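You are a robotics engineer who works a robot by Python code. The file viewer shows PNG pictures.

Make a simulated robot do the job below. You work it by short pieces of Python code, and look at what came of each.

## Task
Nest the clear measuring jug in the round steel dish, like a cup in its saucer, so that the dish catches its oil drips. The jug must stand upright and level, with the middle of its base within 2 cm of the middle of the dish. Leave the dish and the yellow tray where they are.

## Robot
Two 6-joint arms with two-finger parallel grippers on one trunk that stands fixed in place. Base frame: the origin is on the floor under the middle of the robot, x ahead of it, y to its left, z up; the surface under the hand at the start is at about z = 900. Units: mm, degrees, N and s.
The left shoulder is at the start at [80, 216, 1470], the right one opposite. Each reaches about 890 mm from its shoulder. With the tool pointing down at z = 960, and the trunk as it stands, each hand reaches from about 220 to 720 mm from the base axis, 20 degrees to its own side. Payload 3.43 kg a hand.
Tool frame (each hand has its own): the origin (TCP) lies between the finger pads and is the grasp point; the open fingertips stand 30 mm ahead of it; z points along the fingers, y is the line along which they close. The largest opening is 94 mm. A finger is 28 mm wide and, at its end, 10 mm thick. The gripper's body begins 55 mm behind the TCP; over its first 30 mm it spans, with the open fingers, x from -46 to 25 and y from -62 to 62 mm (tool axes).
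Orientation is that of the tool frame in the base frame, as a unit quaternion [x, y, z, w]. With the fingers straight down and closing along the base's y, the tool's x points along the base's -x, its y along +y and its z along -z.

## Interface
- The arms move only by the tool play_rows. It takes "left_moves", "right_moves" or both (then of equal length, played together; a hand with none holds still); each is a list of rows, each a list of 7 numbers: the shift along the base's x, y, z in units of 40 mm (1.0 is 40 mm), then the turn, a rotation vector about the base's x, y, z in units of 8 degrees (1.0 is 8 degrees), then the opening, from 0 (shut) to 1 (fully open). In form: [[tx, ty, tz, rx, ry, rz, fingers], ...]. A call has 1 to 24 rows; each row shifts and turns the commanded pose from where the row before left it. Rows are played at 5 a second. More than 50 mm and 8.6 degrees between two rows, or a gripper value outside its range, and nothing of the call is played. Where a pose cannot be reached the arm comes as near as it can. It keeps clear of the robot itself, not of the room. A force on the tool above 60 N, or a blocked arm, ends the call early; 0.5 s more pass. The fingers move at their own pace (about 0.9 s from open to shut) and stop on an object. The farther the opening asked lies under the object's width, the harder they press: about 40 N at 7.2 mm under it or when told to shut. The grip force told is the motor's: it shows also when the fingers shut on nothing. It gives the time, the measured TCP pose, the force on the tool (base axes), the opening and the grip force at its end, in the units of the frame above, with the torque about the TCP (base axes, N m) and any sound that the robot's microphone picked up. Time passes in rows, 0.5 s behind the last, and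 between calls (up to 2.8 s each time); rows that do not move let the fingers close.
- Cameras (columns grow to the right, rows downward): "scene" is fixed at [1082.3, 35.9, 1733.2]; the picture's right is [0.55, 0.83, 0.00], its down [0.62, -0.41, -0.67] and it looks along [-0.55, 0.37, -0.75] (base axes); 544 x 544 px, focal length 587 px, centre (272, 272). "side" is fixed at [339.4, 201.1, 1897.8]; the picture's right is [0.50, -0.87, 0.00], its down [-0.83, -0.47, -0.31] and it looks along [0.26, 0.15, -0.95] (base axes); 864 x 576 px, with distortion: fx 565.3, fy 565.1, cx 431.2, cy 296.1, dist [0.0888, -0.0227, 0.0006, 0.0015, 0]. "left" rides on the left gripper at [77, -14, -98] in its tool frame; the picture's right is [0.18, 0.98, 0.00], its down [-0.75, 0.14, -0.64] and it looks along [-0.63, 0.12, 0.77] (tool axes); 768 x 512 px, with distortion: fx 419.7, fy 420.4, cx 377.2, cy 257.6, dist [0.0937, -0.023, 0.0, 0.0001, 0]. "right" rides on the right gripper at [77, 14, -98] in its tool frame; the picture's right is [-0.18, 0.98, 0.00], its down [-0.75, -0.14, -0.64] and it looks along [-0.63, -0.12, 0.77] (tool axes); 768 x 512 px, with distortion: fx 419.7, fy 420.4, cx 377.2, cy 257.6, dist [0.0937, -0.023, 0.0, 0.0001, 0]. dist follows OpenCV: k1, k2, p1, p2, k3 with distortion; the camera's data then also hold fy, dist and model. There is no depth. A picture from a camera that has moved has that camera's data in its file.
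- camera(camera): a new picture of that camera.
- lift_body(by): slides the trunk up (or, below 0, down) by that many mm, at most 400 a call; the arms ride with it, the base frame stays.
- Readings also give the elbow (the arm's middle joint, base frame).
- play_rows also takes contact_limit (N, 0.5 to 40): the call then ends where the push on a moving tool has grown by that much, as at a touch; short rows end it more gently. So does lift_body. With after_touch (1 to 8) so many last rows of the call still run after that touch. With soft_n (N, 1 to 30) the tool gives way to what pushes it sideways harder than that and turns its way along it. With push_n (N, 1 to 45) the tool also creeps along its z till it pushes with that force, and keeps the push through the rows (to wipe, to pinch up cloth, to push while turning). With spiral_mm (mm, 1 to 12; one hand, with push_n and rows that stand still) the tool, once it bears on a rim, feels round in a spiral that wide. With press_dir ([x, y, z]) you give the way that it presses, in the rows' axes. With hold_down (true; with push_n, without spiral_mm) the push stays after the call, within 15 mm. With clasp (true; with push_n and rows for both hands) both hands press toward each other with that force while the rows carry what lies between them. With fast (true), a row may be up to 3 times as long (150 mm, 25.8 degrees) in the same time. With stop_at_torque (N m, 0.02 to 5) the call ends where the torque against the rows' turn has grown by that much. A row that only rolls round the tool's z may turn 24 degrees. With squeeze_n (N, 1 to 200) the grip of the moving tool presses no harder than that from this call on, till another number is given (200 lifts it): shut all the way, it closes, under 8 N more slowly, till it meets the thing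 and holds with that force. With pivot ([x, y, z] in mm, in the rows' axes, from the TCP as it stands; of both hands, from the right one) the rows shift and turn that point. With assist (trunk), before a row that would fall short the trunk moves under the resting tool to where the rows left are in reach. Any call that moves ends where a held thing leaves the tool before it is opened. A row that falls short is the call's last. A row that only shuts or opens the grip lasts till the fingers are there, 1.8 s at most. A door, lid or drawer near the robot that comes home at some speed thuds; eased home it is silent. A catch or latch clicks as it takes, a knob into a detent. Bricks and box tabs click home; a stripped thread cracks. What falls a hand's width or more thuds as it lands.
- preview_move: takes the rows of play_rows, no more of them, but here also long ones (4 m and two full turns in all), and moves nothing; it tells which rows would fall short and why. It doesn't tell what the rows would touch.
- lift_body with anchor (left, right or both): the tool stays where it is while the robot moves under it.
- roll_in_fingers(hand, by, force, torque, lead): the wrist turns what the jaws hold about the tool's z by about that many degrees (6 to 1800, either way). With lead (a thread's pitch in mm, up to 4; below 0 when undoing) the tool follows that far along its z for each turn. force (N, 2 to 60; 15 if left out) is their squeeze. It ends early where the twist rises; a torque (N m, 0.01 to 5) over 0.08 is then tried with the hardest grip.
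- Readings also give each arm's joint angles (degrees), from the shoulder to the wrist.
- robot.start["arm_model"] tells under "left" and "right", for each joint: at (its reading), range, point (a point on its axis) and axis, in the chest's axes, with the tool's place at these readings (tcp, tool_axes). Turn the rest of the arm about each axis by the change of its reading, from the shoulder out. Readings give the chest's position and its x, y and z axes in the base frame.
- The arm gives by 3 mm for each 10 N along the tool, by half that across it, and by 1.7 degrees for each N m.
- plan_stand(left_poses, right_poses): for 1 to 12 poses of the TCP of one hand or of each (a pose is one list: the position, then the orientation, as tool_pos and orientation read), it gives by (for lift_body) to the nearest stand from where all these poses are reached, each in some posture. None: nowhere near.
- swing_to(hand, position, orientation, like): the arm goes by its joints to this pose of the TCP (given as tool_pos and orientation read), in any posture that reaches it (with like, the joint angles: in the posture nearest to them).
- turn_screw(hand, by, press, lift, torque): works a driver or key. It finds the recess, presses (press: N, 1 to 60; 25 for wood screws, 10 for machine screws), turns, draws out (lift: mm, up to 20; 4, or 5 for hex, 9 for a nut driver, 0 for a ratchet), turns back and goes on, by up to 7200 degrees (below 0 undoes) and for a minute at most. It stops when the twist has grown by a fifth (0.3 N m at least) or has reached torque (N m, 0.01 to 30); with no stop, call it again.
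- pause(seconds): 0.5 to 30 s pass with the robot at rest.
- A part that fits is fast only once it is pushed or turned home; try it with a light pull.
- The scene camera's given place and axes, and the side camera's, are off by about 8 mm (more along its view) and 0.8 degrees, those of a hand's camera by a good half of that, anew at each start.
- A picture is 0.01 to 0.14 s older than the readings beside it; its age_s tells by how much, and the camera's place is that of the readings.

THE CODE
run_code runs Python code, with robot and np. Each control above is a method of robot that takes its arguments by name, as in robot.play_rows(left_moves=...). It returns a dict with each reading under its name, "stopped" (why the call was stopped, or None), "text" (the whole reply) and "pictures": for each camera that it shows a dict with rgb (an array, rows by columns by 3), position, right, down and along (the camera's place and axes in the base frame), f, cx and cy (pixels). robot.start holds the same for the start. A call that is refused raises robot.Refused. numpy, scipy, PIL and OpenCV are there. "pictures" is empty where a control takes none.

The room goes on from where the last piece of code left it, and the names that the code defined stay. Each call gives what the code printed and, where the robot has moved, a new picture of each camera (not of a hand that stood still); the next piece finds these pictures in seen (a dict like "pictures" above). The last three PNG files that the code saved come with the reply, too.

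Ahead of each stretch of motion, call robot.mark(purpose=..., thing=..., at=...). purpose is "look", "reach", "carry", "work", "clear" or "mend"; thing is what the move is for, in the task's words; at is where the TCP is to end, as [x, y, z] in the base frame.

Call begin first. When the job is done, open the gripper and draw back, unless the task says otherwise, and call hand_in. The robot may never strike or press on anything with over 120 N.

Request:
begin()

```text
The code runs in /workdir/runs/start0.
t: 0.0
left_tool_pos: [682.4, 215.1, 1154.3]
left_orientation: [0.0, 1.0, -0.001, 0.0]
left_ft_force: [-0.1, 0.9, 0.4]
left_ft_torque: [0.01, -0.03, 0.02]
left_opening: 93.9
left_grip_force: 0.0
left_joint angles: [0.0, 49.1, 0.0, 65.6, 0.0, -114.7, 0.0]
left_elbow: [378.1, 217.1, 1261.8]
right_tool_pos: [637.3, 29.4, 1165.5]
right_orientation: [0.001, 1.0, 0.0, 0.0]
right_ft_force: [0.0, 0.9, -0.9]
right_ft_torque: [0.01, -0.02, -0.02]
right_opening: 93.9
right_grip_force: 0.0
right_joint angles: [-23.7, 51.1, 0.0, 64.1, 0.0, -115.2, 23.7]
right_elbow: [358.3, -92.8, 1271.1]
trunk travel left (down, up): [-801.0, 39.0]
chest position: [0.0, 0.2, 1470.1]
chest axes: [[1.0, 0.0, -0.0003], [0.0, 1.0, -0.0001], [0.0003, 0.0001, 1.0]]
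at 0 s; pictures: scene, right, left, side
```

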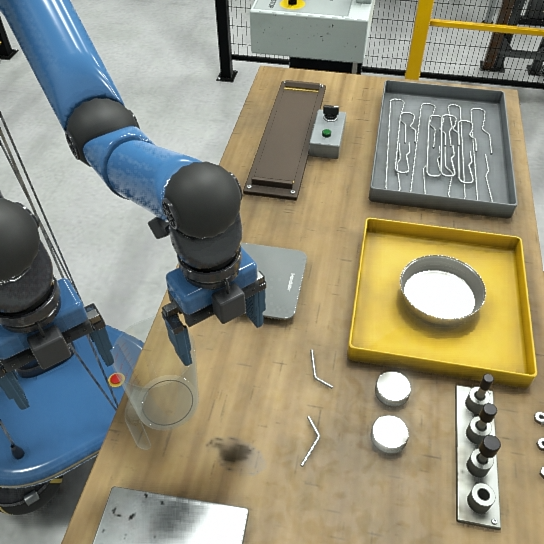

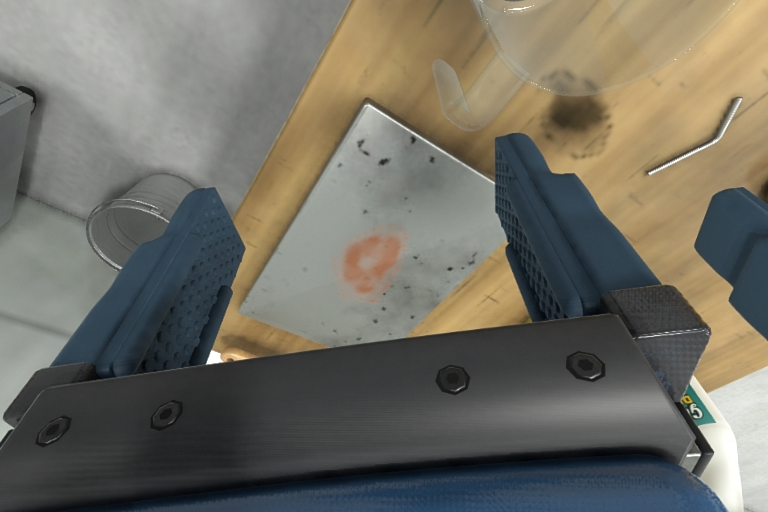

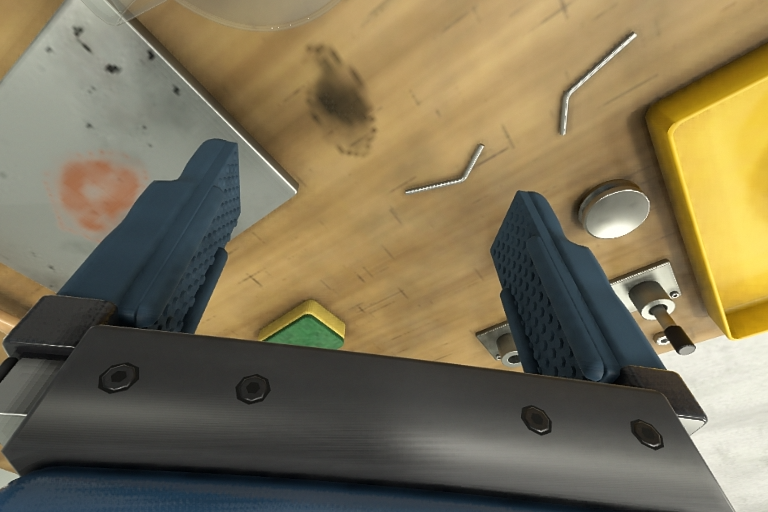

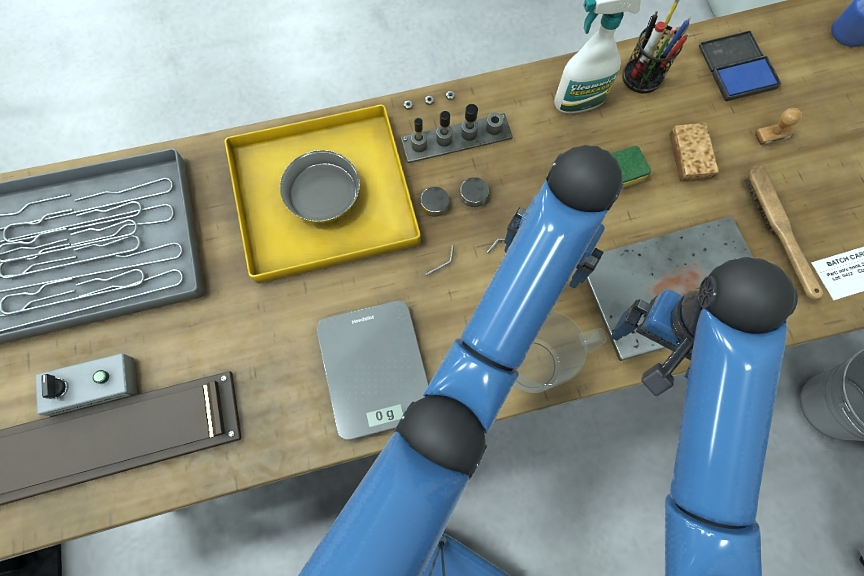

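```python
from PIL import Image
import cv2
S=robot.start
print(S.keys())
P=S['pictures']
for k,v in P.items():
    print(k,{a:b for a,b in v.items() if a!='rgb'})
def crop(pic,box,s,name):
    im=Image.fromarray(pic['rgb']).crop(box)
    im=im.resize((int(im.width*s),int(im.height*s)),Image.BICUBIC)
    im.save(name)
crop(P['scene'],(90,310,230,470),6,'a.png')
crop(P['side'],(490,290,640,410),7,'b.png')
crop(P['right'],(410,0,768,150),3,'c.png')
print(S['arm_model'])
```

```text
dict_keys(['stopped', 'text', 't', 'left_tool_pos', 'left_orientation', 'left_ft_force', 'left_ft_torque', 'left_opening', 'left_grip_force', 'left_joint angles', 'left_elbow', 'right_tool_pos', 'right_orientation', 'right_ft_force', 'right_ft_torque', 'right_opening', 'right_grip_force', 'right_joint angles', 'right_elbow', 'trunk travel left (down, up)', 'chest position', 'chest axes', 'pictures', 'arm_model'])
scene {'position': array([1082.3,   35.9, 1733.2]), 'right': array([0.5515, 0.8342, 0.    ]), 'down': array([ 0.6229, -0.4119, -0.6651]), 'along': array([-0.5548,  0.3668, -0.7468]), 'f': 586.9, 'cx': 272.0, 'cy': 272.0, 'age_s': 0.06}
right {'position': array([ 561.6,   43.3, 1265.5]), 'right': array([ 1.865e-01,  9.825e-01, -2.000e-04]), 'down': array([ 0.7532, -0.1428,  0.6421]), 'along': array([ 0.6307, -0.1199, -0.7667]), 'f': 419.7, 'cx': 377.2, 'cy': 257.6, 'fy': 420.4, 'dist': array([ 0.0937, -0.023 ,  0.    ,  0.0001,  0.    ]), 'model': 'radial', 'age_s': 0.035}
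left {'position': array([ 605.5,  201.9, 1252.7]), 'right': array([-0.1843,  0.9829,  0.0012]), 'down': array([0.7538, 0.1406, 0.642 ]), 'along': array([ 0.6309,  0.1193, -0.7667]), 'f': 419.7, 'cx': 377.2, 'cy': 257.6, 'fy': 420.4, 'dist': array([ 0.0937, -0.023 ,  0.    ,  0.0001,  0.    ]), 'model': 'radial', 'age_s': 0.042}
side {'position': array([ 339.4,  201.1, 1897.8]), 'right': array([ 0.4987, -0.8668,  0.    ]), 'down': array([-0.8253, -0.4748, -0.3056]), 'along': array([ 0.2649,  0.1524, -0.9522]), 'f': 565.3, 'cx': 431.2, 'cy': 296.1, 'fy': 565.1, 'dist': array([ 0.0888, -0.0227,  0.0006,  0.0015,  0.    ]), 'model': 'radial', 'age_s': 0.066}
{'left': {'at': [0.01, 49.08, 0.0, 65.63, 0.01, -114.71, 0.03], 'range': [[-107.0, 107.0], [-66.0, 124.0], [0.0, 0.0], [2.0, 147.0], [-164.0, 164.0], [-115.0, 115.0], [-172.0, 172.0]], 'point': [[79.5, 215.5, 102.1], [79.5, 215.5, 0.2], [161.7, 215.6, -70.9], [377.7, 215.6, -209.1], [485.4, 215.6, -200.2], [681.6, 215.6, -109.9], [681.6, 215.6, -179.9]], 'axis': [[-0.0003, -0.0001, 1.0], [0.0001, -1.0, -0.0001], [0.0, 0.0, 0.0], [0.0001, -1.0, -0.0001], [-0.9083, -0.0001, -0.4183], [0.0001, -1.0, 0.0001], [-0.0003, 0.0001, 1.0]], 'slides': [False, False, False, False, False, False, False], 'tcp': [681.6, 215.6, -314.9], 'tool_axes': [[-1.0, -0.0006, -0.0003], [-0.0006, 1.0, -0.0001], [0.0003, -0.0001, -1.0]]}, 'right': {'at': [-23.68, 51.06, 0.0, 64.12, 0.0, -115.17, 23.69], 'range': [[-107.0, 107.0], [-66.0, 124.0], [0.0, 0.0], [2.0, 147.0], [-164.0, 164.0], [-115.0, 115.0], [-172.0, 172.0]], 'point': [[79.5, -215.7, 102.1], [79.5, -215.7, 0.2], [157.0, -181.7, -68.1], [359.0, -93.1, -198.7], [457.7, -49.9, -188.9], [636.6, 28.6, -96.9], [636.6, 28.6, -166.9]], 'axis': [[0.0003, 0.0001, -1.0], [0.4017, -0.9158, 0.0001],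 [0.0, 0.0, 0.0], [0.4017, -0.9158, 0.0001], [0.8286, 0.3635, 0.4258], [0.4017, -0.9158, 0.0], [0.0006, 0.0002, -1.0]], 'slides': [False, False, False, False, False, False, False], 'tcp': [636.7, 28.7, -301.9], 'tool_axes': [[-1.0, 0.0002, -0.0006], [0.0002, 1.0, 0.0002], [0.0006, 0.0002, -1.0]]}}
at 0 s; pictures: a.png, b.png, c.png
```

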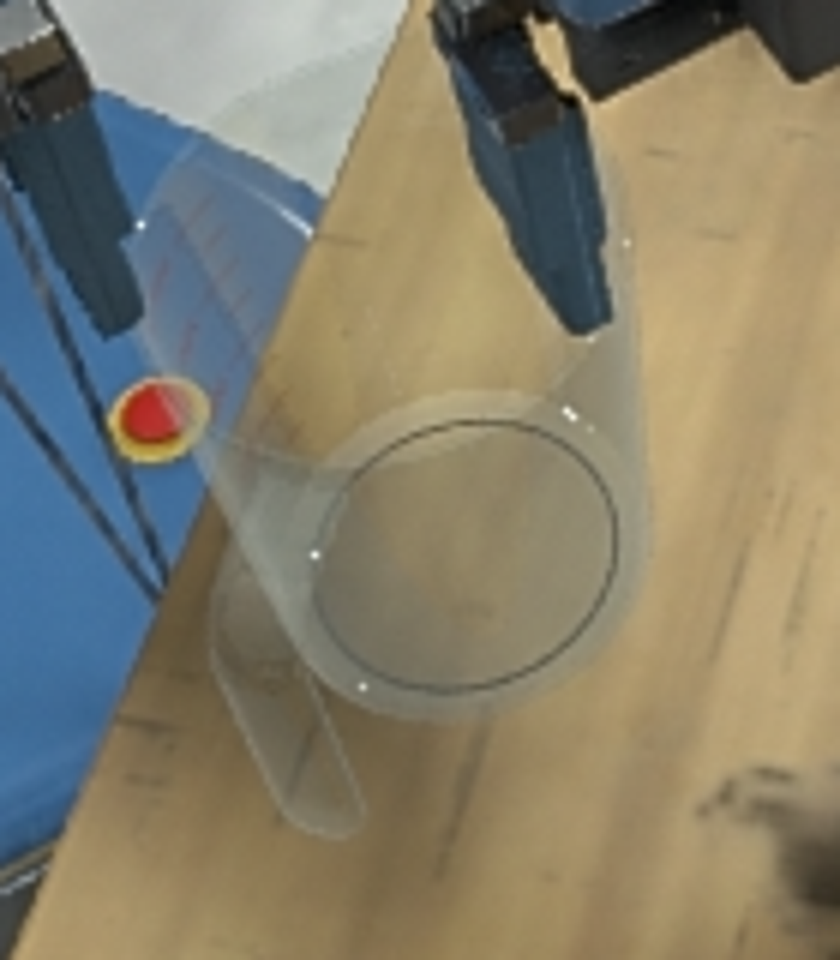

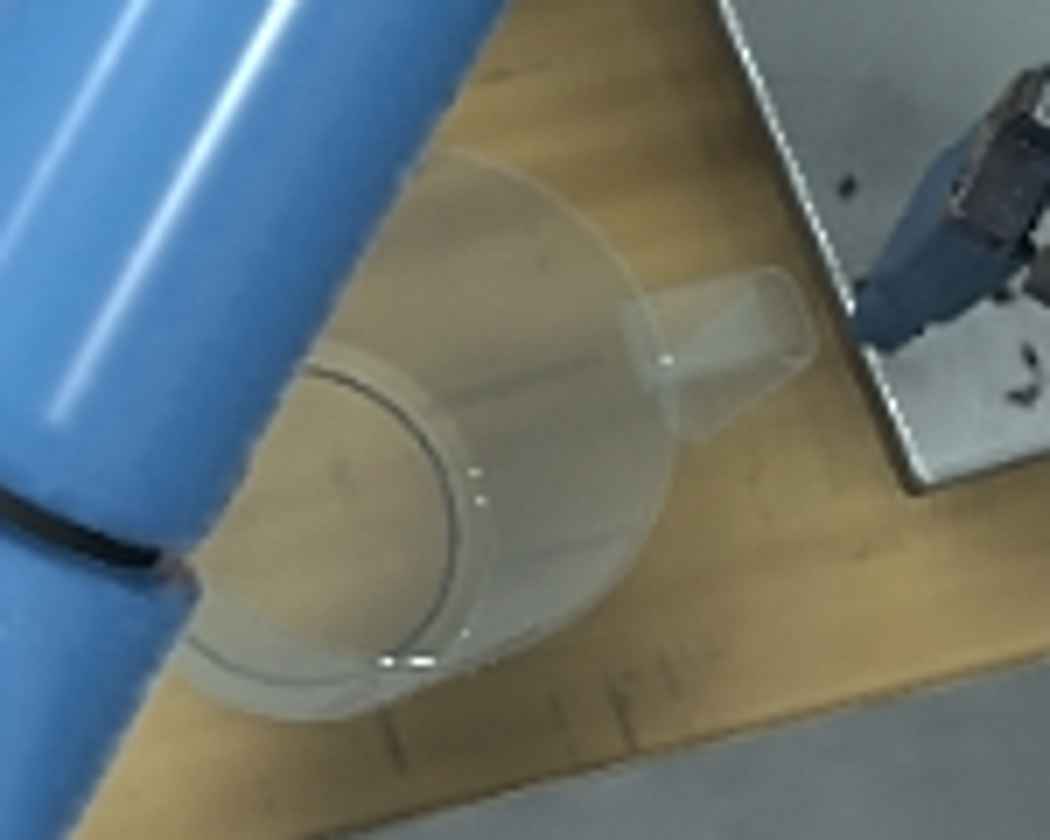

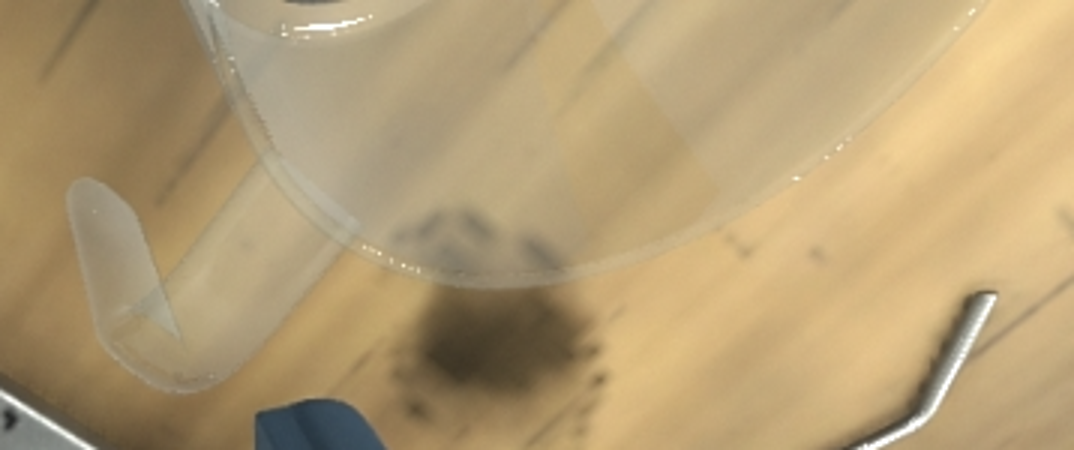

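```python
def avg(cam,n=8):
    ps=[robot.camera(camera=cam)['pictures'][cam] for _ in range(n)]
    p=dict(ps[0]); p['rgbf']=np.mean([q['rgb'].astype(float) for q in ps],0); p['rgb']=p['rgbf'].round().astype(np.uint8); return p
A={c:avg(c) for c in ['scene','side','left','right']}
def Kd(p):
    K=np.array([[p['f'],0,p['cx']],[0,p.get('fy',p['f']),p['cy']],[0,0,1.]]); d=np.array(p.get('dist',np.zeros(5)),float); return K,d
def Rm(p): return np.array([p['right'],p['down'],p['along']],float)
def ray(p,uv):
    K,d=Kd(p); x=cv2.undistortPoints(np.array([[uv]],float),K,d)[0,0]
    v=Rm(p).T@np.array([x[0],x[1],1]); return v/np.linalg.norm(v)
def onz(p,uv,z):
    v=ray(p,uv); o=np.array(p['position'],float); return o+v*(z-o[2])/v[2]
def proj(p,X):
    K,d=Kd(p); X=np.atleast_2d(np.array(X,float)); Xc=(X-p['position'])@Rm(p).T
    return cv2.projectPoints(Xc,np.zeros(3),np.zeros(3),K,d)[0][:,0]
def tri(obs):
    M=np.zeros((3,3));b=np.zeros(3)
    for p,uv in obs:
        v=ray(p,uv);Q=np.eye(3)-np.outer(v,v);M+=Q;b+=Q@p['position']
    X=np.linalg.solve(M,b)
    return X,[np.round(proj(p,X)[0]-uv,1) for p,uv in obs]
def enh(p,box,s,name,gain=2.0):
    a=p['rgbf'][box[1]:box[3],box[0]:box[2]] if 'rgbf' in p else p['rgb'][box[1]:box[3],box[0]:box[2]].astype(float)
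    a=cv2.resize(a,None,fx=s,fy=s,interpolation=cv2.INTER_CUBIC)
    bl=cv2.GaussianBlur(a,(0,0),s*5)
    a=np.clip(bl+(a-bl)*gain,0,255).astype(np.uint8)
    Image.fromarray(a).save(name)
enh(A['scene'],(90,310,230,470),6,'a.png',2.5)
enh(A['side'],(260,130,380,240),8,'b.png',1.2)
enh(A['scene'],(385,235,505,345),8,'c.png',1.2)
```

```text
at 0 s; pictures: a.png, b.png, c.png
```

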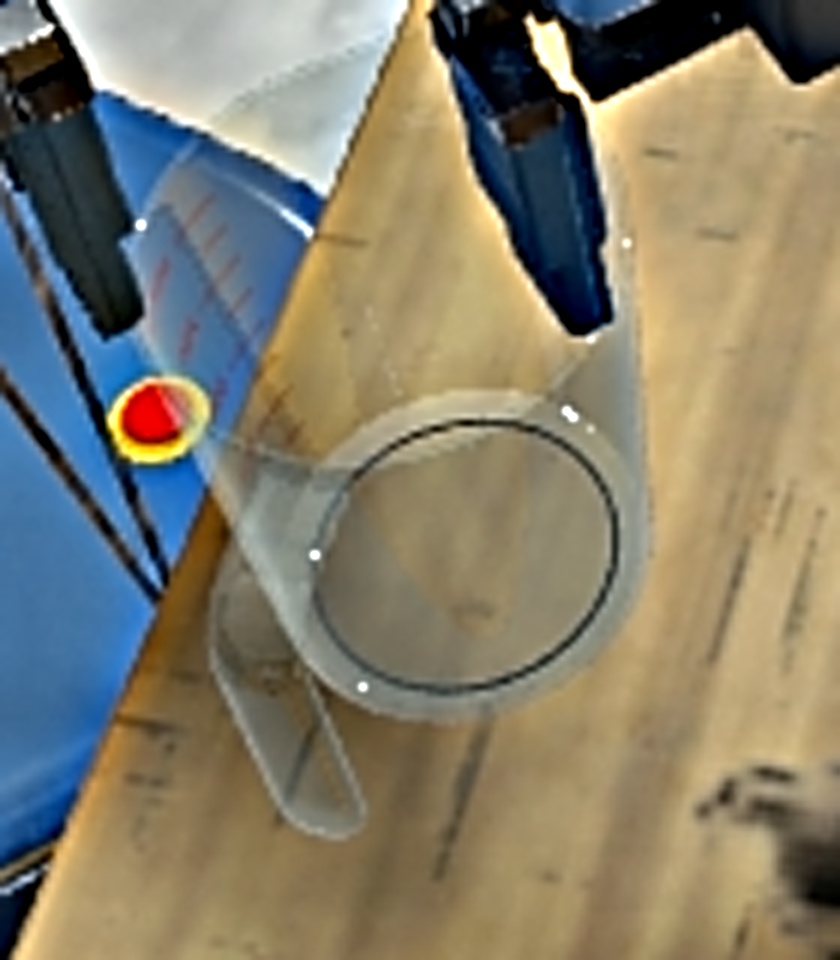

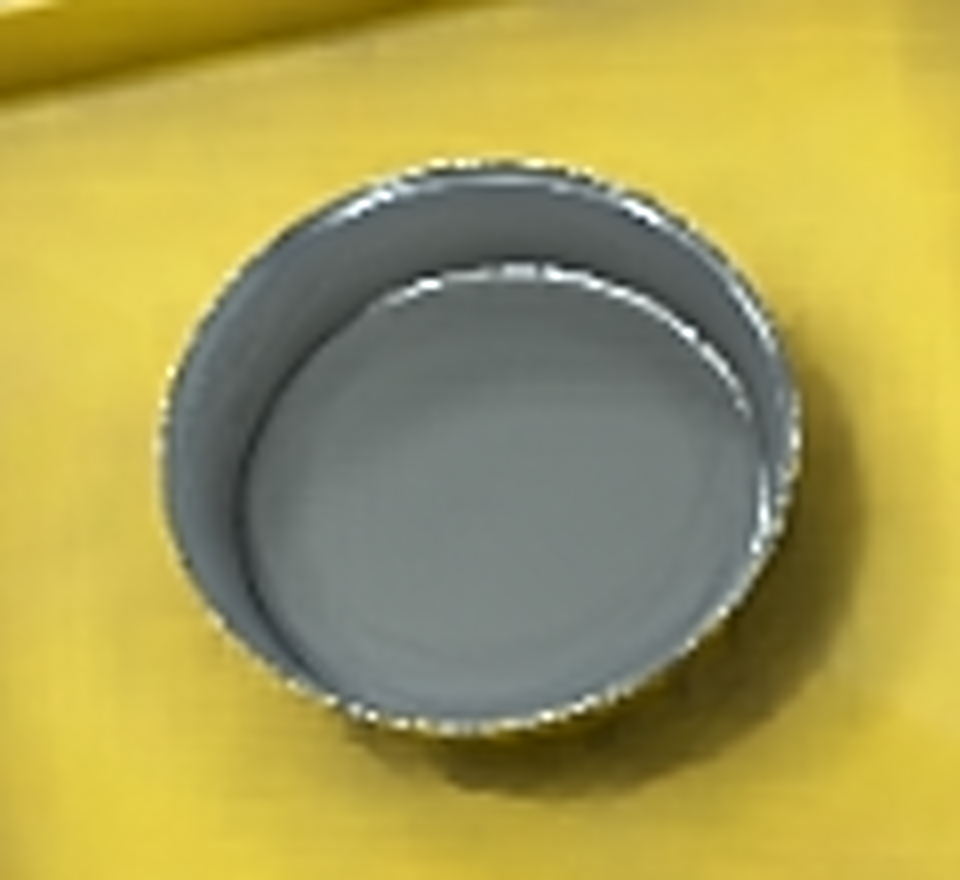

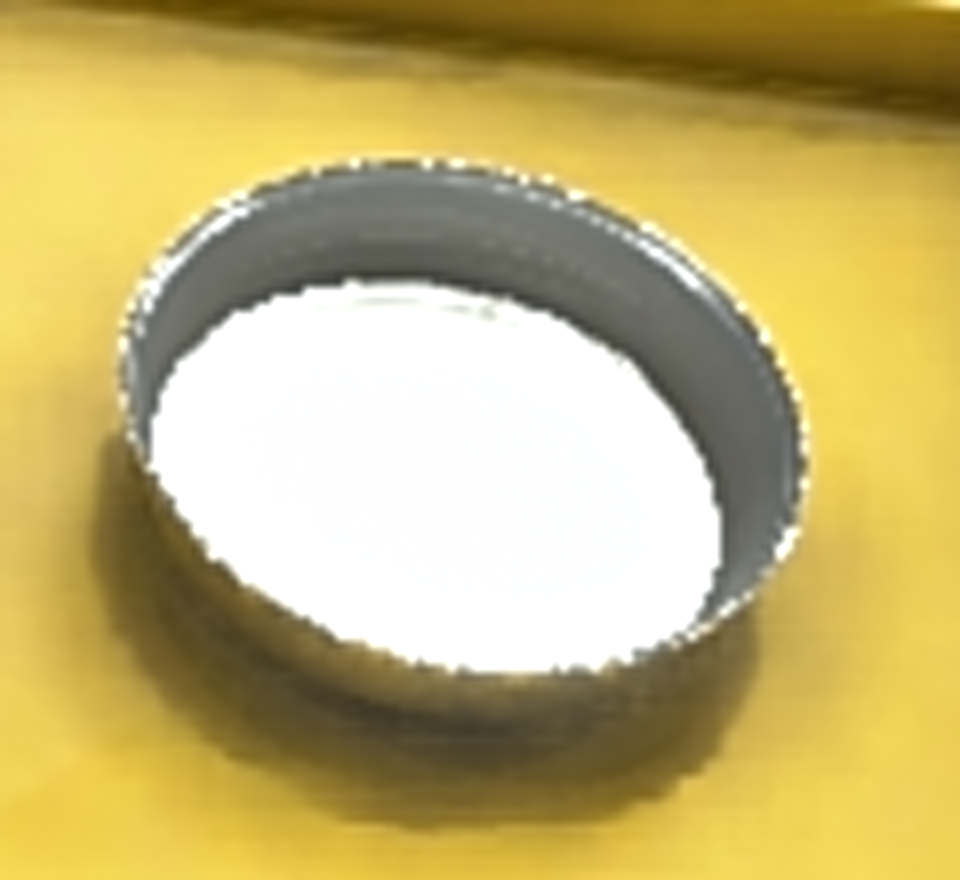

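```python
from scipy.optimize import least_squares
def cv(pts,box,s): return [(box[0]+(x+.5)/s-.5,box[1]+(y+.5)/s-.5) for x,y in pts]
dish_side=cv([(160,460),(200,320),(330,205),(490,160),(650,205),(770,330),(800,440),(760,570),(620,690),(460,732),(300,690),(190,575)],(260,130),8)
dish_scene=cv([(120,370),(160,260),(260,190),(400,160),(560,190),(700,270),(785,370),(808,460),(770,570),(650,655),(520,678),(350,650),(220,560),(145,465)],(385,235),8)
dishb_side=cv([(243,500),(280,390),(380,305),(520,270),(650,300),(740,400),(765,500),(260,600),(310,670)],(260,130),8)
dishb_scene=cv([(150,440),(190,350),(280,297),(390,282),(520,305),(630,365),(700,460),(722,550),(705,615)],(385,235),8)
jb_scene=cv([(315,570),(350,480),(420,430),(490,421),(570,450),(617,530),(590,620),(520,677),(440,692),(360,665)],(90,310),6)
jb_side=cv([(310,368),(390,405),(440,470),(455,540),(435,615),(380,665),(300,683),(230,668),(190,640)],(490,290),7)
jbo_scene=cv([(480,390),(400,405),(600,435),(650,540),(610,645),(530,705),(440,722),(350,700)],(90,310),6)
jbo_side=cv([(320,342),(420,390),(475,470),(492,550),(465,635),(300,720),(220,705),(170,675)],(490,290),7)
jr_scene=cv([(140,225),(180,150),(240,95),(330,55),(625,243),(590,340),(540,395),(440,450),(340,467),(250,455),(190,415),(140,330)],(90,310),6)
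jr_side=cv([(440,148),(520,178),(600,240),(650,310),(675,400),(660,500),(610,585),(520,645),(400,665),(300,645),(215,590)],(490,290),7)
jr_right=cv([(215,60),(250,140),(300,205),(370,255),(440,282),(510,288),(600,272),(700,235),(800,180),(900,100),(975,15)],(410,0),3)
def fitc(obs,z=None):
    def res(q):
        zz=q[3] if z is None else z
        return np.concatenate([[np.linalg.norm(onz(p,uv,zz)[:2]-q[:2])-q[2] for uv in pts] for p,pts in obs])
    X=np.mean([onz(obs[0][0],uv,z or 950) for uv in obs[0][1]],0)
    r=least_squares(res,[X[0],X[1],50,950]); return np.round(r.x,1),np.round(np.std(r.fun),2)
sc,sd,rt,lf=A['scene'],A['side'],A['right'],A['left']
print('dish rim',fitc([(sc,dish_scene),(sd,dish_side)]))
print('dish base',fitc([(sc,dishb_scene),(sd,dishb_side)]))
print('jug ring',fitc([(sc,jb_scene),(sd,jb_side)]))
print('jug base outer',fitc([(sc,jbo_scene),(sd,jbo_side)]))
print('jug rim',fitc([(sc,jr_scene),(sd,jr_side)]))
print('jug rim',fitc([(sc,jr_scene),(sd,jr_side),(rt,jr_right)]))
for z in (900,905): print(z,fitc([(sc,jb_scene)],z),fitc([(sd,jb_side)],z))
print(tri([(sc,(248,509)),(lf,(297,190))]))
print(tri([(sc,(112,488)),(rt,(366,99)),(sd,(621,360))]))
print(tri([(sc,(302,465)),(lf,(406,192)),(rt,(648,173))]))
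print(tri([(sc,(308,417)),(lf,(482,145)),(rt,(739,98)),(sd,(487,252))]))
print(tri([(sc,(312,350)),(lf,(634,35)),(sd,(427,274))]))
print(tri([(sc,(332,386)),(lf,(563,133)),(sd,(452,246))]))
enh(lf,(40,0,400,100),3,'a.png',2)
enh(sd,(490,290,640,410),7,'b.png',2.5)
enh(rt,(410,0,768,150),3,'c.png',2.5)
```

```text
dish rim (array([690.1, 647.2,  73.8, 950.7]), np.float64(3.4))
dish base (array([691. , 646.9,  62.3, 923. ]), np.float64(3.37))
jug ring (array([597.5, 149.9,  42.3, 895. ]), np.float64(3.79))
jug base outer (array([596.2, 148.9,  51.6, 896.7]), np.float64(3.02))
jug rim (array([ 597.1,  149.6,   59.8, 1038.9]), np.float64(3.51))
jug rim (array([ 598.4,  147.1,   60. , 1039.2]), np.float64(3.89))
900 (array([601.5, 154.1,  40.1, 950. ]), np.float64(0.37)) (array([595.4, 142.9,  40.6, 950. ]), np.float64(0.25))
905 (array([604.4, 153.4,  39.8, 950. ]), np.float64(0.36)) (array([594.1, 143.2,  40.4, 950. ]), np.float64(0.25))
(array([818.82365476, 168.4885766 , 913.45919112]), [array([-1.2,  0.4]), array([1.8, 0.9])])
(array([683.05062096,  15.87150375, 905.17704729]), [array([-7. ,  2.7]), array([ 6.2, -4. ]), array([-1.4, -2.8])])
(array([808.10540788, 266.23469929, 900.04059884]), [array([-2. ,  4.1]), array([-2.4, -1.5]), array([11.7, -1.7])])
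(array([748.64956872, 318.22389105, 900.69918589]), [array([-2.8,  3. ]), array([-5.4, -3.1]), array([11.1, -2.8]), array([-1.8, -2.5])])
(array([650.91253014, 395.27429592, 908.28335101]), [array([-3.2,  0.4]), array([-4.5, -0. ]), array([-2.7, -3. ])])
(array([724.81324795, 381.86018677, 907.48323773]), [array([-3. ,  0.7]), array([-2.2, -2.1]), array([-2.1, -3.3])])
at 0 s; pictures: a.png, b.png, c.png
```

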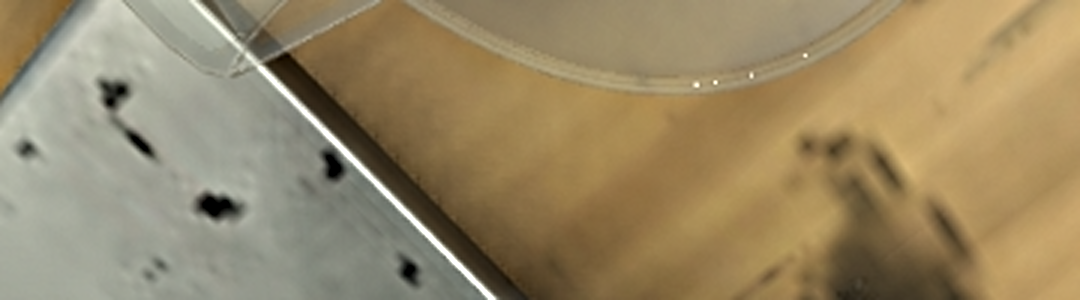

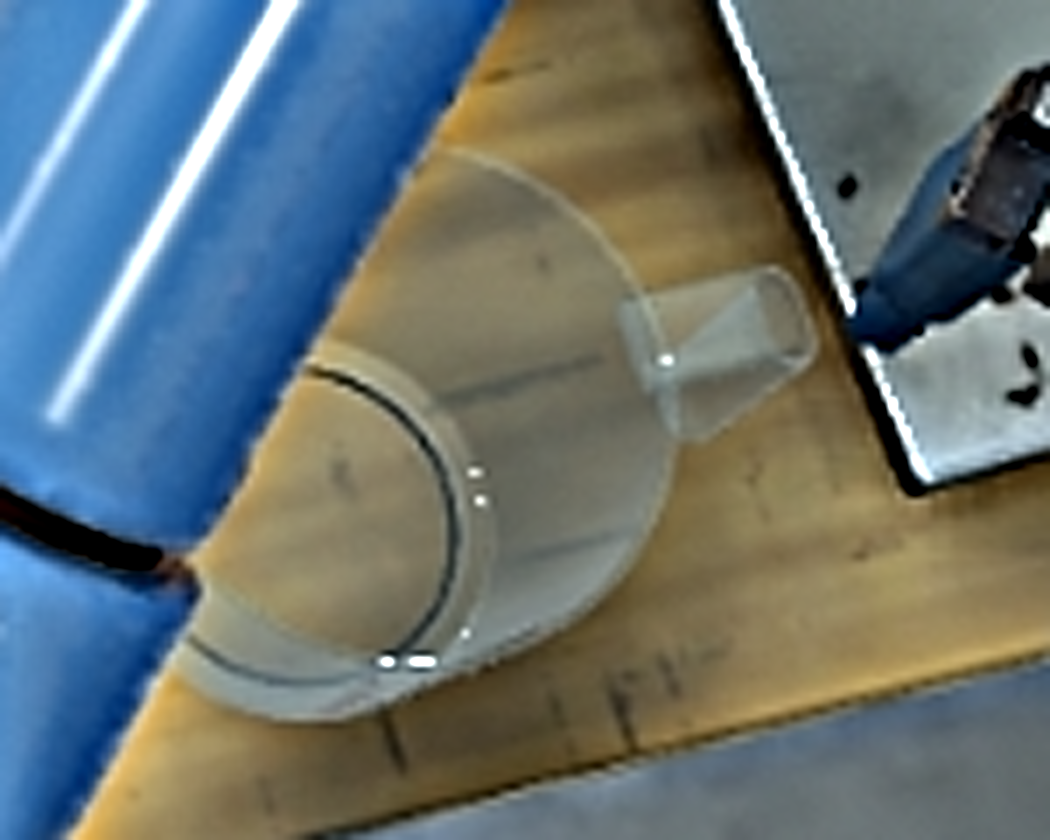

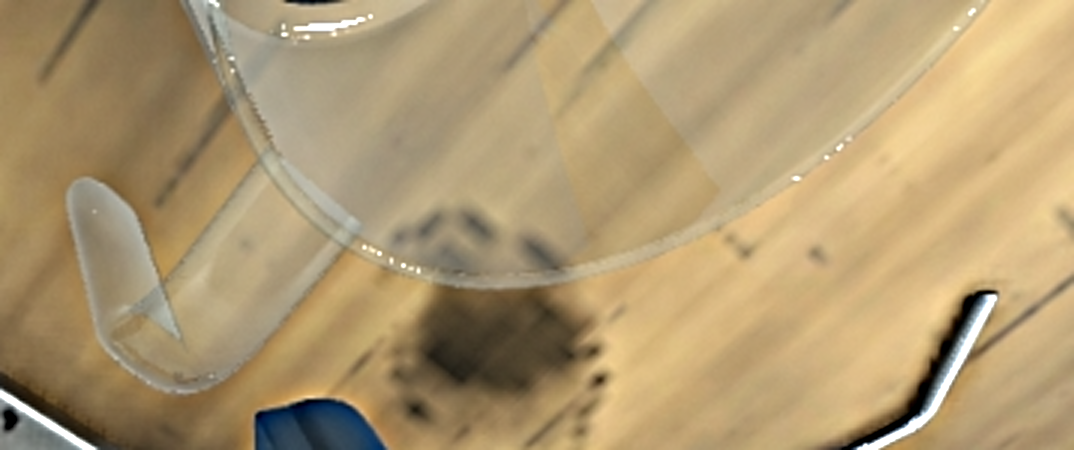

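```python
enh(sc,(90,330,430,544),3,'a.png',1.2)
enh(sd,(400,150,800,380),3,'b.png',1.2)
enh(sc,(140,210,544,400),3,'c.png',1.2)
for k in A: print(k,A[k]['position'],A[k]['along'])
```

```text
scene [1082.3   35.9 1733.2] [-0.5548  0.3668 -0.7468]
side [ 339.4  201.1 1897.8] [ 0.2649  0.1524 -0.9522]
left [ 605.5  201.9 1252.7] [ 0.6309  0.1193 -0.7667]
right [ 561.6   43.3 1265.5] [ 0.6307 -0.1199 -0.7667]
at 0 s; pictures: a.png, b.png, c.png
```

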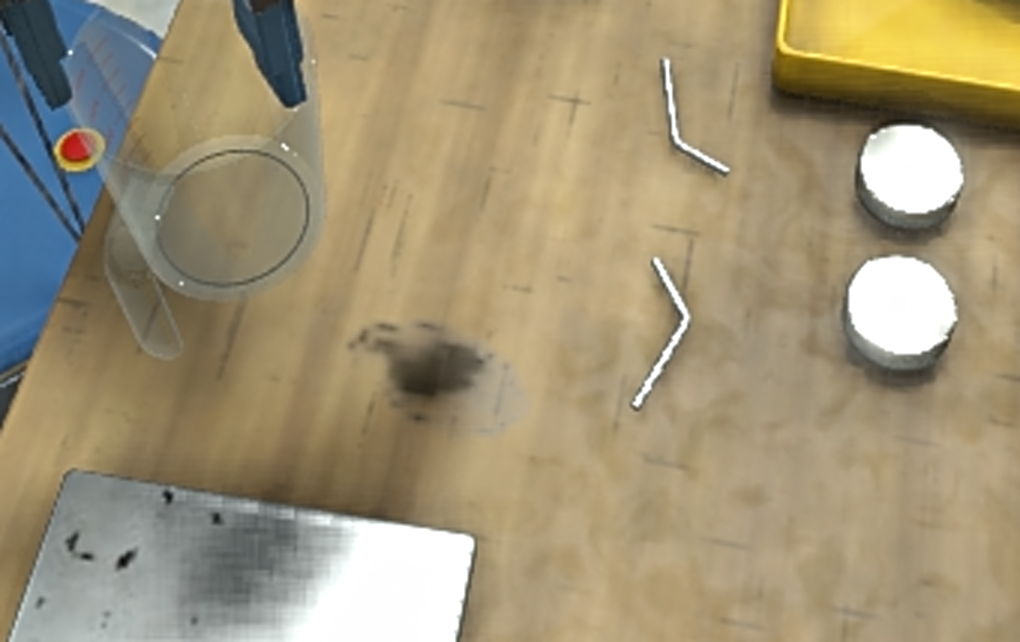

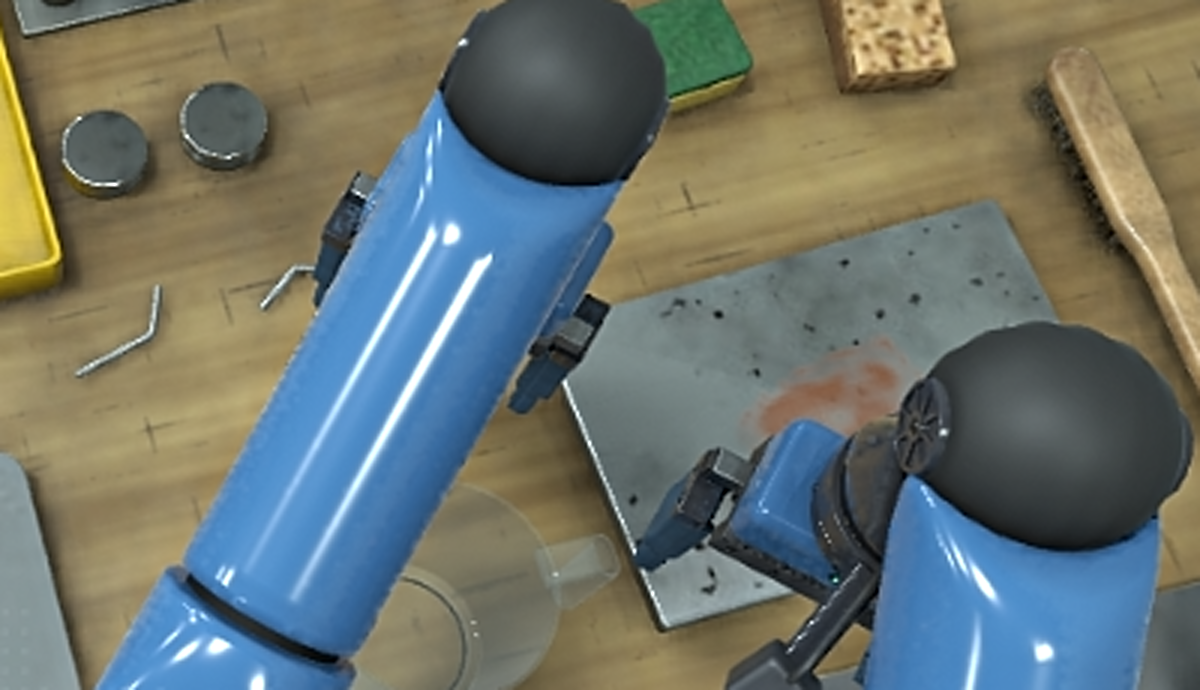

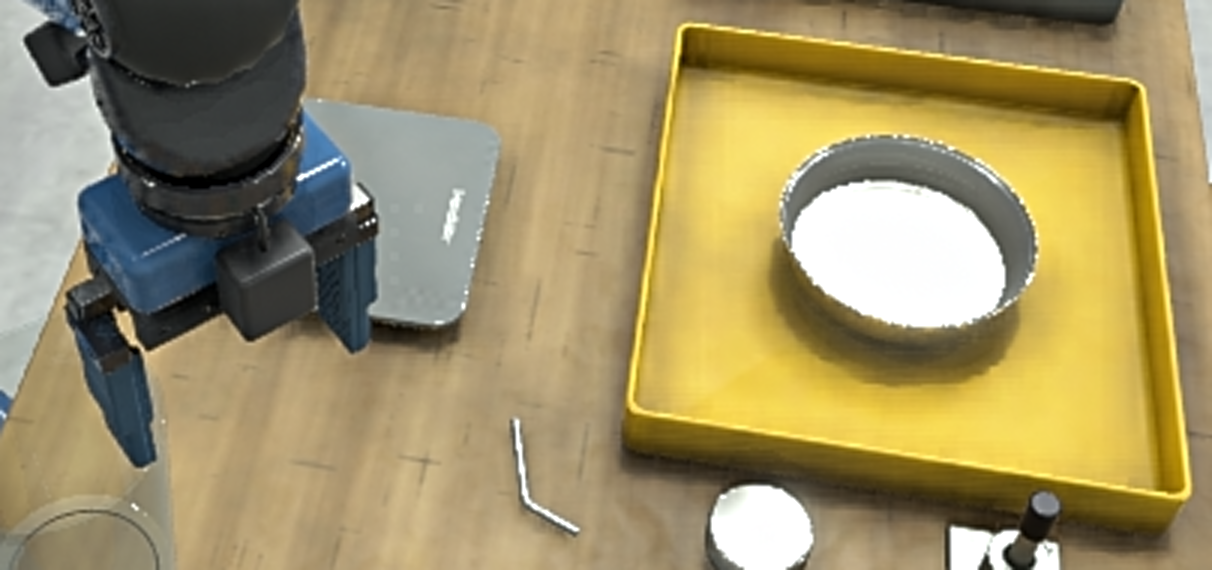

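```python
enh(lf,(0,0,768,360),2,'a.png',1.2)
enh(rt,(200,0,768,360),2,'b.png',1.2)
enh(sd,(200,90,520,450),3,'c.png',1.2)
```

```text
at 0 s; pictures: a.png, b.png, c.png
```

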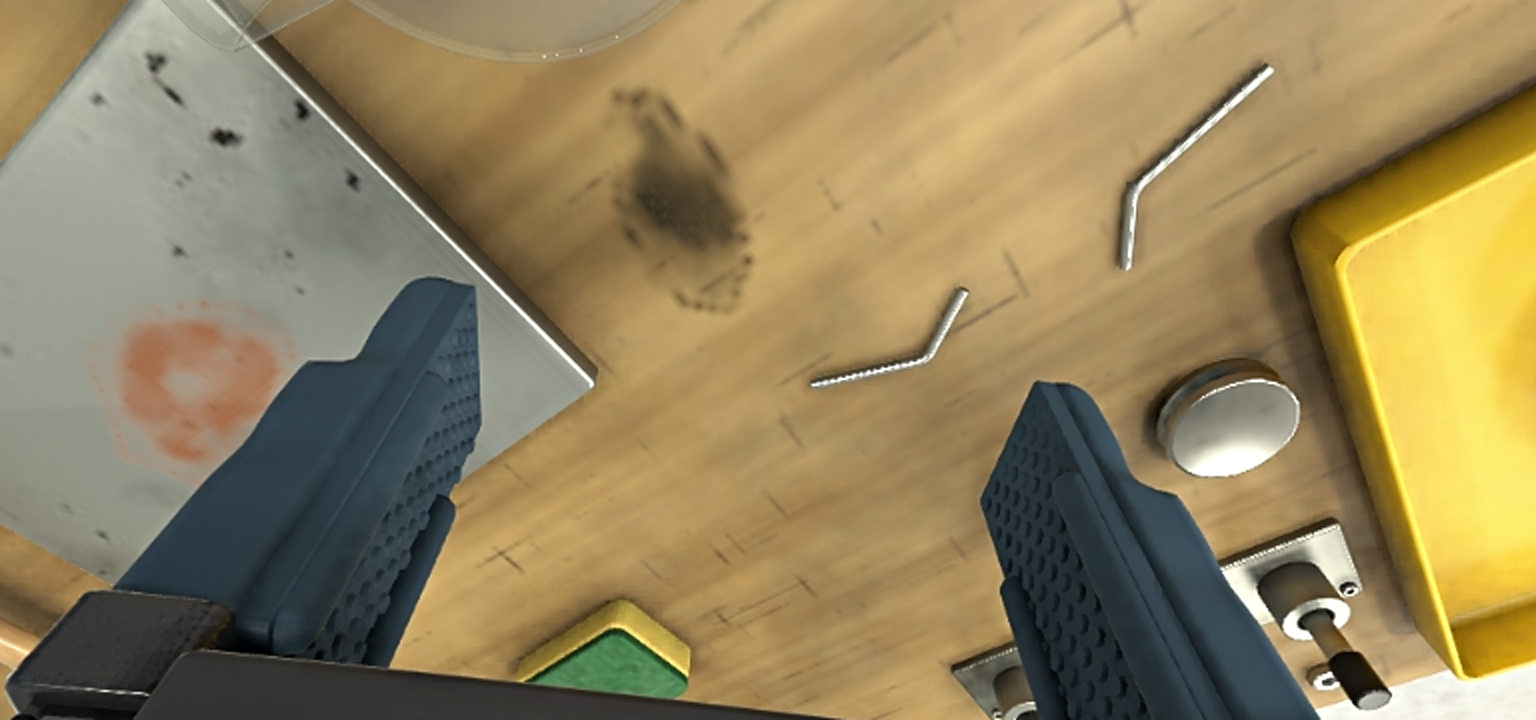

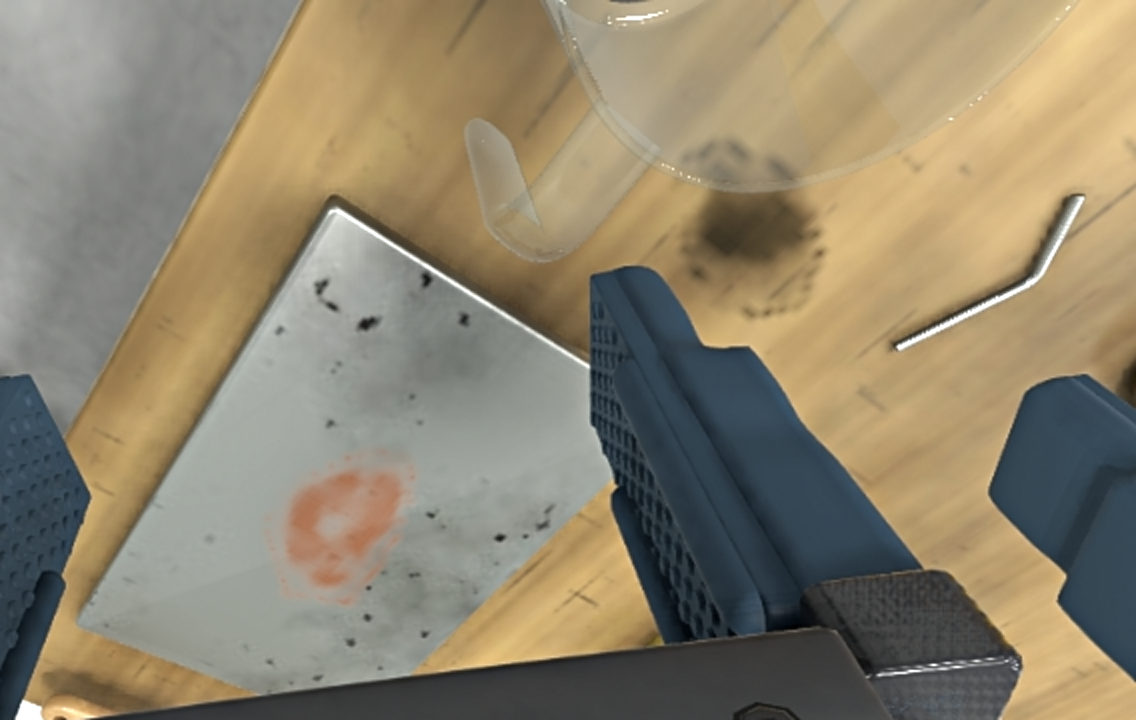

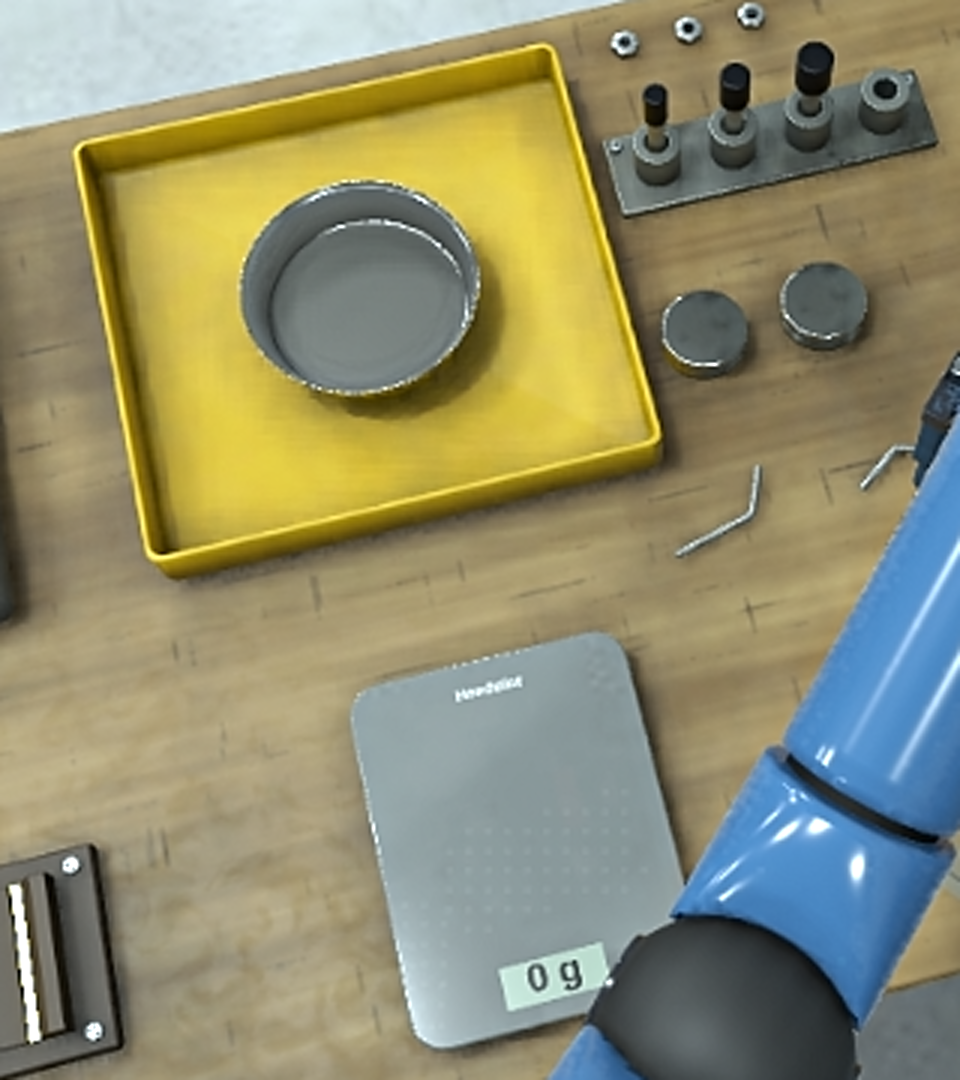

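```python
from scipy.spatial.transform import Rotation as Rot
def D(box,s,**k): return {a:cv([b],box,s)[0] for a,b in k.items()}
O={}
O['scene']={**D((90,330),3,k1l=(666,60),k1b=(677,141),k1s=(728,172),k2s=(656,260),k2b=(687,319),k2l=(636,406),A=(168,496),B=(216,518),C=(125,560),Dd=(73,541),E=(40,602),pn=(71,472),pf=(474,539),x1=(573,101),d1=(911,169),d2=(902,305),rf=(58,104)),
 **D((140,210),3,t1=(631,410),t2=(683,27),t3=(1141,85),t4=(1186,494),lf1=(142,463),lf2=(357,348))}
O['side']={**D((400,150),3,k1l=(79,374),k1b=(151,334),k1s=(158,287),k2s=(263,307),k2b=(295,269),B=(633,499),Dd=(708,572),pn=(663,624),x1=(151,431),s1=(718,314),s2=(757,372),s3=(844,262),s4=(880,314),s5=(915,298),x2=(689,203),d1=(105,147),d2=(223,119),rf=(645,562),lf1=(518,407)),
 **D((200,90),3,t1=(658,440),t2=(153,558),t3=(77,150),t4=(549,46))}
O['left']=D((0,0),2,k1l=(1270,68),k1b=(1133,190),k1s=(1126,268),k2s=(964,290),k2b=(926,360),k2l=(812,384),A=(302,110),B=(352,180),C=(224,136),Dd=(155,62),E=(97,99),pf=(593,382),x1=(1127,10),t1=(1343,257),t4=(1461,675),x2=(504,554))
O['right']=D((200,0),2,k2s=(1077,197),k2b=(1033,281),k2l=(896,348),A=(426,279),B=(464,319),C=(368,323),Dd=(321,287),E=(280,330),pn=(335,207),s1=(500,538),s2=(432,515),s3=(425,634),s4=(367,617),s5=(351,642),x2=(577,594))
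names=sorted({n for o in O.values() for n in o})
cams=list(O)
X0={n:tri([(A[c],O[c][n]) for c in cams if n in O[c]])[0] for n in names if sum(n in O[c] for c in cams)>1}
known={'lf1':np.array([682.4,215.1-51,1124.3]),'lf2':np.array([682.4,215.1+51,1124.3]),'rf':np.array([637.3,29.4+51,1135.5])}
for n in known:
    print(n,X0.get(n)); X0[n]=known[n]
def adj(p,q):
    r=dict(p); R=Rot.from_rotvec(np.radians(q[3:])).as_matrix()
    r['position']=p['position']+q[:3]
    for k in('right','down','along'): r[k]=R@p[k]
    return r
def res(x,show=False):
    out=[];X=dict(zip(names,x[24:].reshape(-1,3)))
    for i,c in enumerate(cams):
        q=x[6*i:6*i+6];p=adj(A[c],q); ns=list(O[c])
        e=proj(p,[X[n] for n in ns])-np.array([O[c][n] for n in ns])
        if show: print(c,np.round(q,2),{n:np.round(v,1).tolist() for n,v in zip(ns,e) if abs(v).max()>0.8})
        out+=list(e.ravel()/0.5)
        f=1 if i<2 else .55
        out+=list(q[:3]/(6*f))+list(q[3:]/(.55*f))
    for n in known: out+=list((X[n]-known[n])/3)
    for grp in (['A','B','C','Dd','E','s1','s2','s3','s4','s5'],['t1','t2','t3','t4'],['x1','x2'],['k1l','k1b','k1s','k2s','k2b','k2l']):
        z=np.array([X[n][2] for n in grp]); out+=list((z-z.mean())/.7)
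    return np.array(out)
r=least_squares(res,np.r_[np.zeros(24),np.concatenate([X0[n] for n in names])],loss='soft_l1')
res(r.x,True)
XB=dict(zip(names,r.x[24:].reshape(-1,3)))
for n in names: print(n,np.round(XB[n],1))
Q={c:r.x[6*i:6*i+6] for i,c in enumerate(cams)}
B={c:adj(A[c],Q[c]) for c in cams}
sc,sd,rt,lf=B['scene'],B['side'],B['right'],B['left']
jr_left=cv([(430,15),(520,60),(620,88),(700,94),(800,72),(880,25)],(40,0),3)
print('dish rim',fitc([(sc,dish_scene),(sd,dish_side)]))
print('dish base',fitc([(sc,dishb_scene),(sd,dishb_side)]))
print('jug ring',fitc([(sc,jb_scene),(sd,jb_side)]))
print('jug base outer',fitc([(sc,jbo_scene),(sd,jbo_side)]))
print('jug rim',fitc([(sc,jr_scene),(sd,jr_side)]))
print('jug rim',fitc([(sc,jr_scene),(sd,jr_side),(rt,jr_right),(lf,jr_left)]))
```

```text
lf1 [ 681.77043718  163.26427779 1101.03230955]
lf2 None
rf [ 635.75919195   79.77316481 1112.81423789]
scene [-6.93 -4.83  3.3  -0.1   0.29 -0.14] {'t3': [-0.9, 0.2]}
side [10.4   4.26 -1.29 -0.17  0.08  0.5 ] {'k2b': [0.9, -0.7], 'Dd': [0.0, 5.5], 't3': [-0.2, -1.2]}
left [-3.12 -4.65 10.27 -0.12 -0.24 -0.04] {}
right [ 1.1   8.59 11.27  0.34  0.1   0.17] {}
A [720.1  55.4 934.3]
B [741.3  69.3 934.6]
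C [735.1  27.2 934.3]
Dd [714.9  10.7 934.6]
E [731.4 -11.7 934.4]
d1 [781.3 448.8 940. ]
d2 [836.  394.9 938.9]
k1b [693.5 363.9 923.8]
k1l [647.5 390.  923.8]
k1s [723.1 376.  923.8]
k2b [778.1 308.5 923.9]
k2l [800.3 260.8 923.8]
k2s [743.7 313.8 923.7]
lf1 [ 681.5  162.6 1119.1]
lf2 [ 684.4  267.  1123.6]
pf [813.  161.5 931.7]
pn [683.9  23.  931.9]
rf [ 637.3   80.7 1131.9]
s1 [873.2  75.6 934.6]
s2 [850.3  41.3 934.6]
s3 [941.5  25.5 934.6]
s4 [920.6  -6.  934.6]
s5 [940.3 -19.4 934.5]
t1 [694.4 430.9 959. ]
t2 [480.1 645.1 958.9]
t3 [679.6 845.6 958.8]
t4 [893.9 631.9 958.9]
x1 [639.4 334.1 919.9]
x2 [940.2 118.7 919.5]
dish rim (array([687. , 638.6,  72.6, 964.6]), np.float64(0.78))
dish base (array([687. , 637.9,  61.4, 937.7]), np.float64(0.63))
jug ring (array([599.3, 147.2,  39.5, 920.2]), np.float64(0.38))
jug base outer (array([598.4, 147. ,  48.3, 920. ]), np.float64(0.54))
jug rim (array([ 598.8,  147.5,   57.5, 1060.5]), np.float64(1.04))
jug rim (array([ 598.9,  147.6,   57.6, 1060.8]), np.float64(0.84))
at 0 s; pictures: none, as the robot has not moved
```

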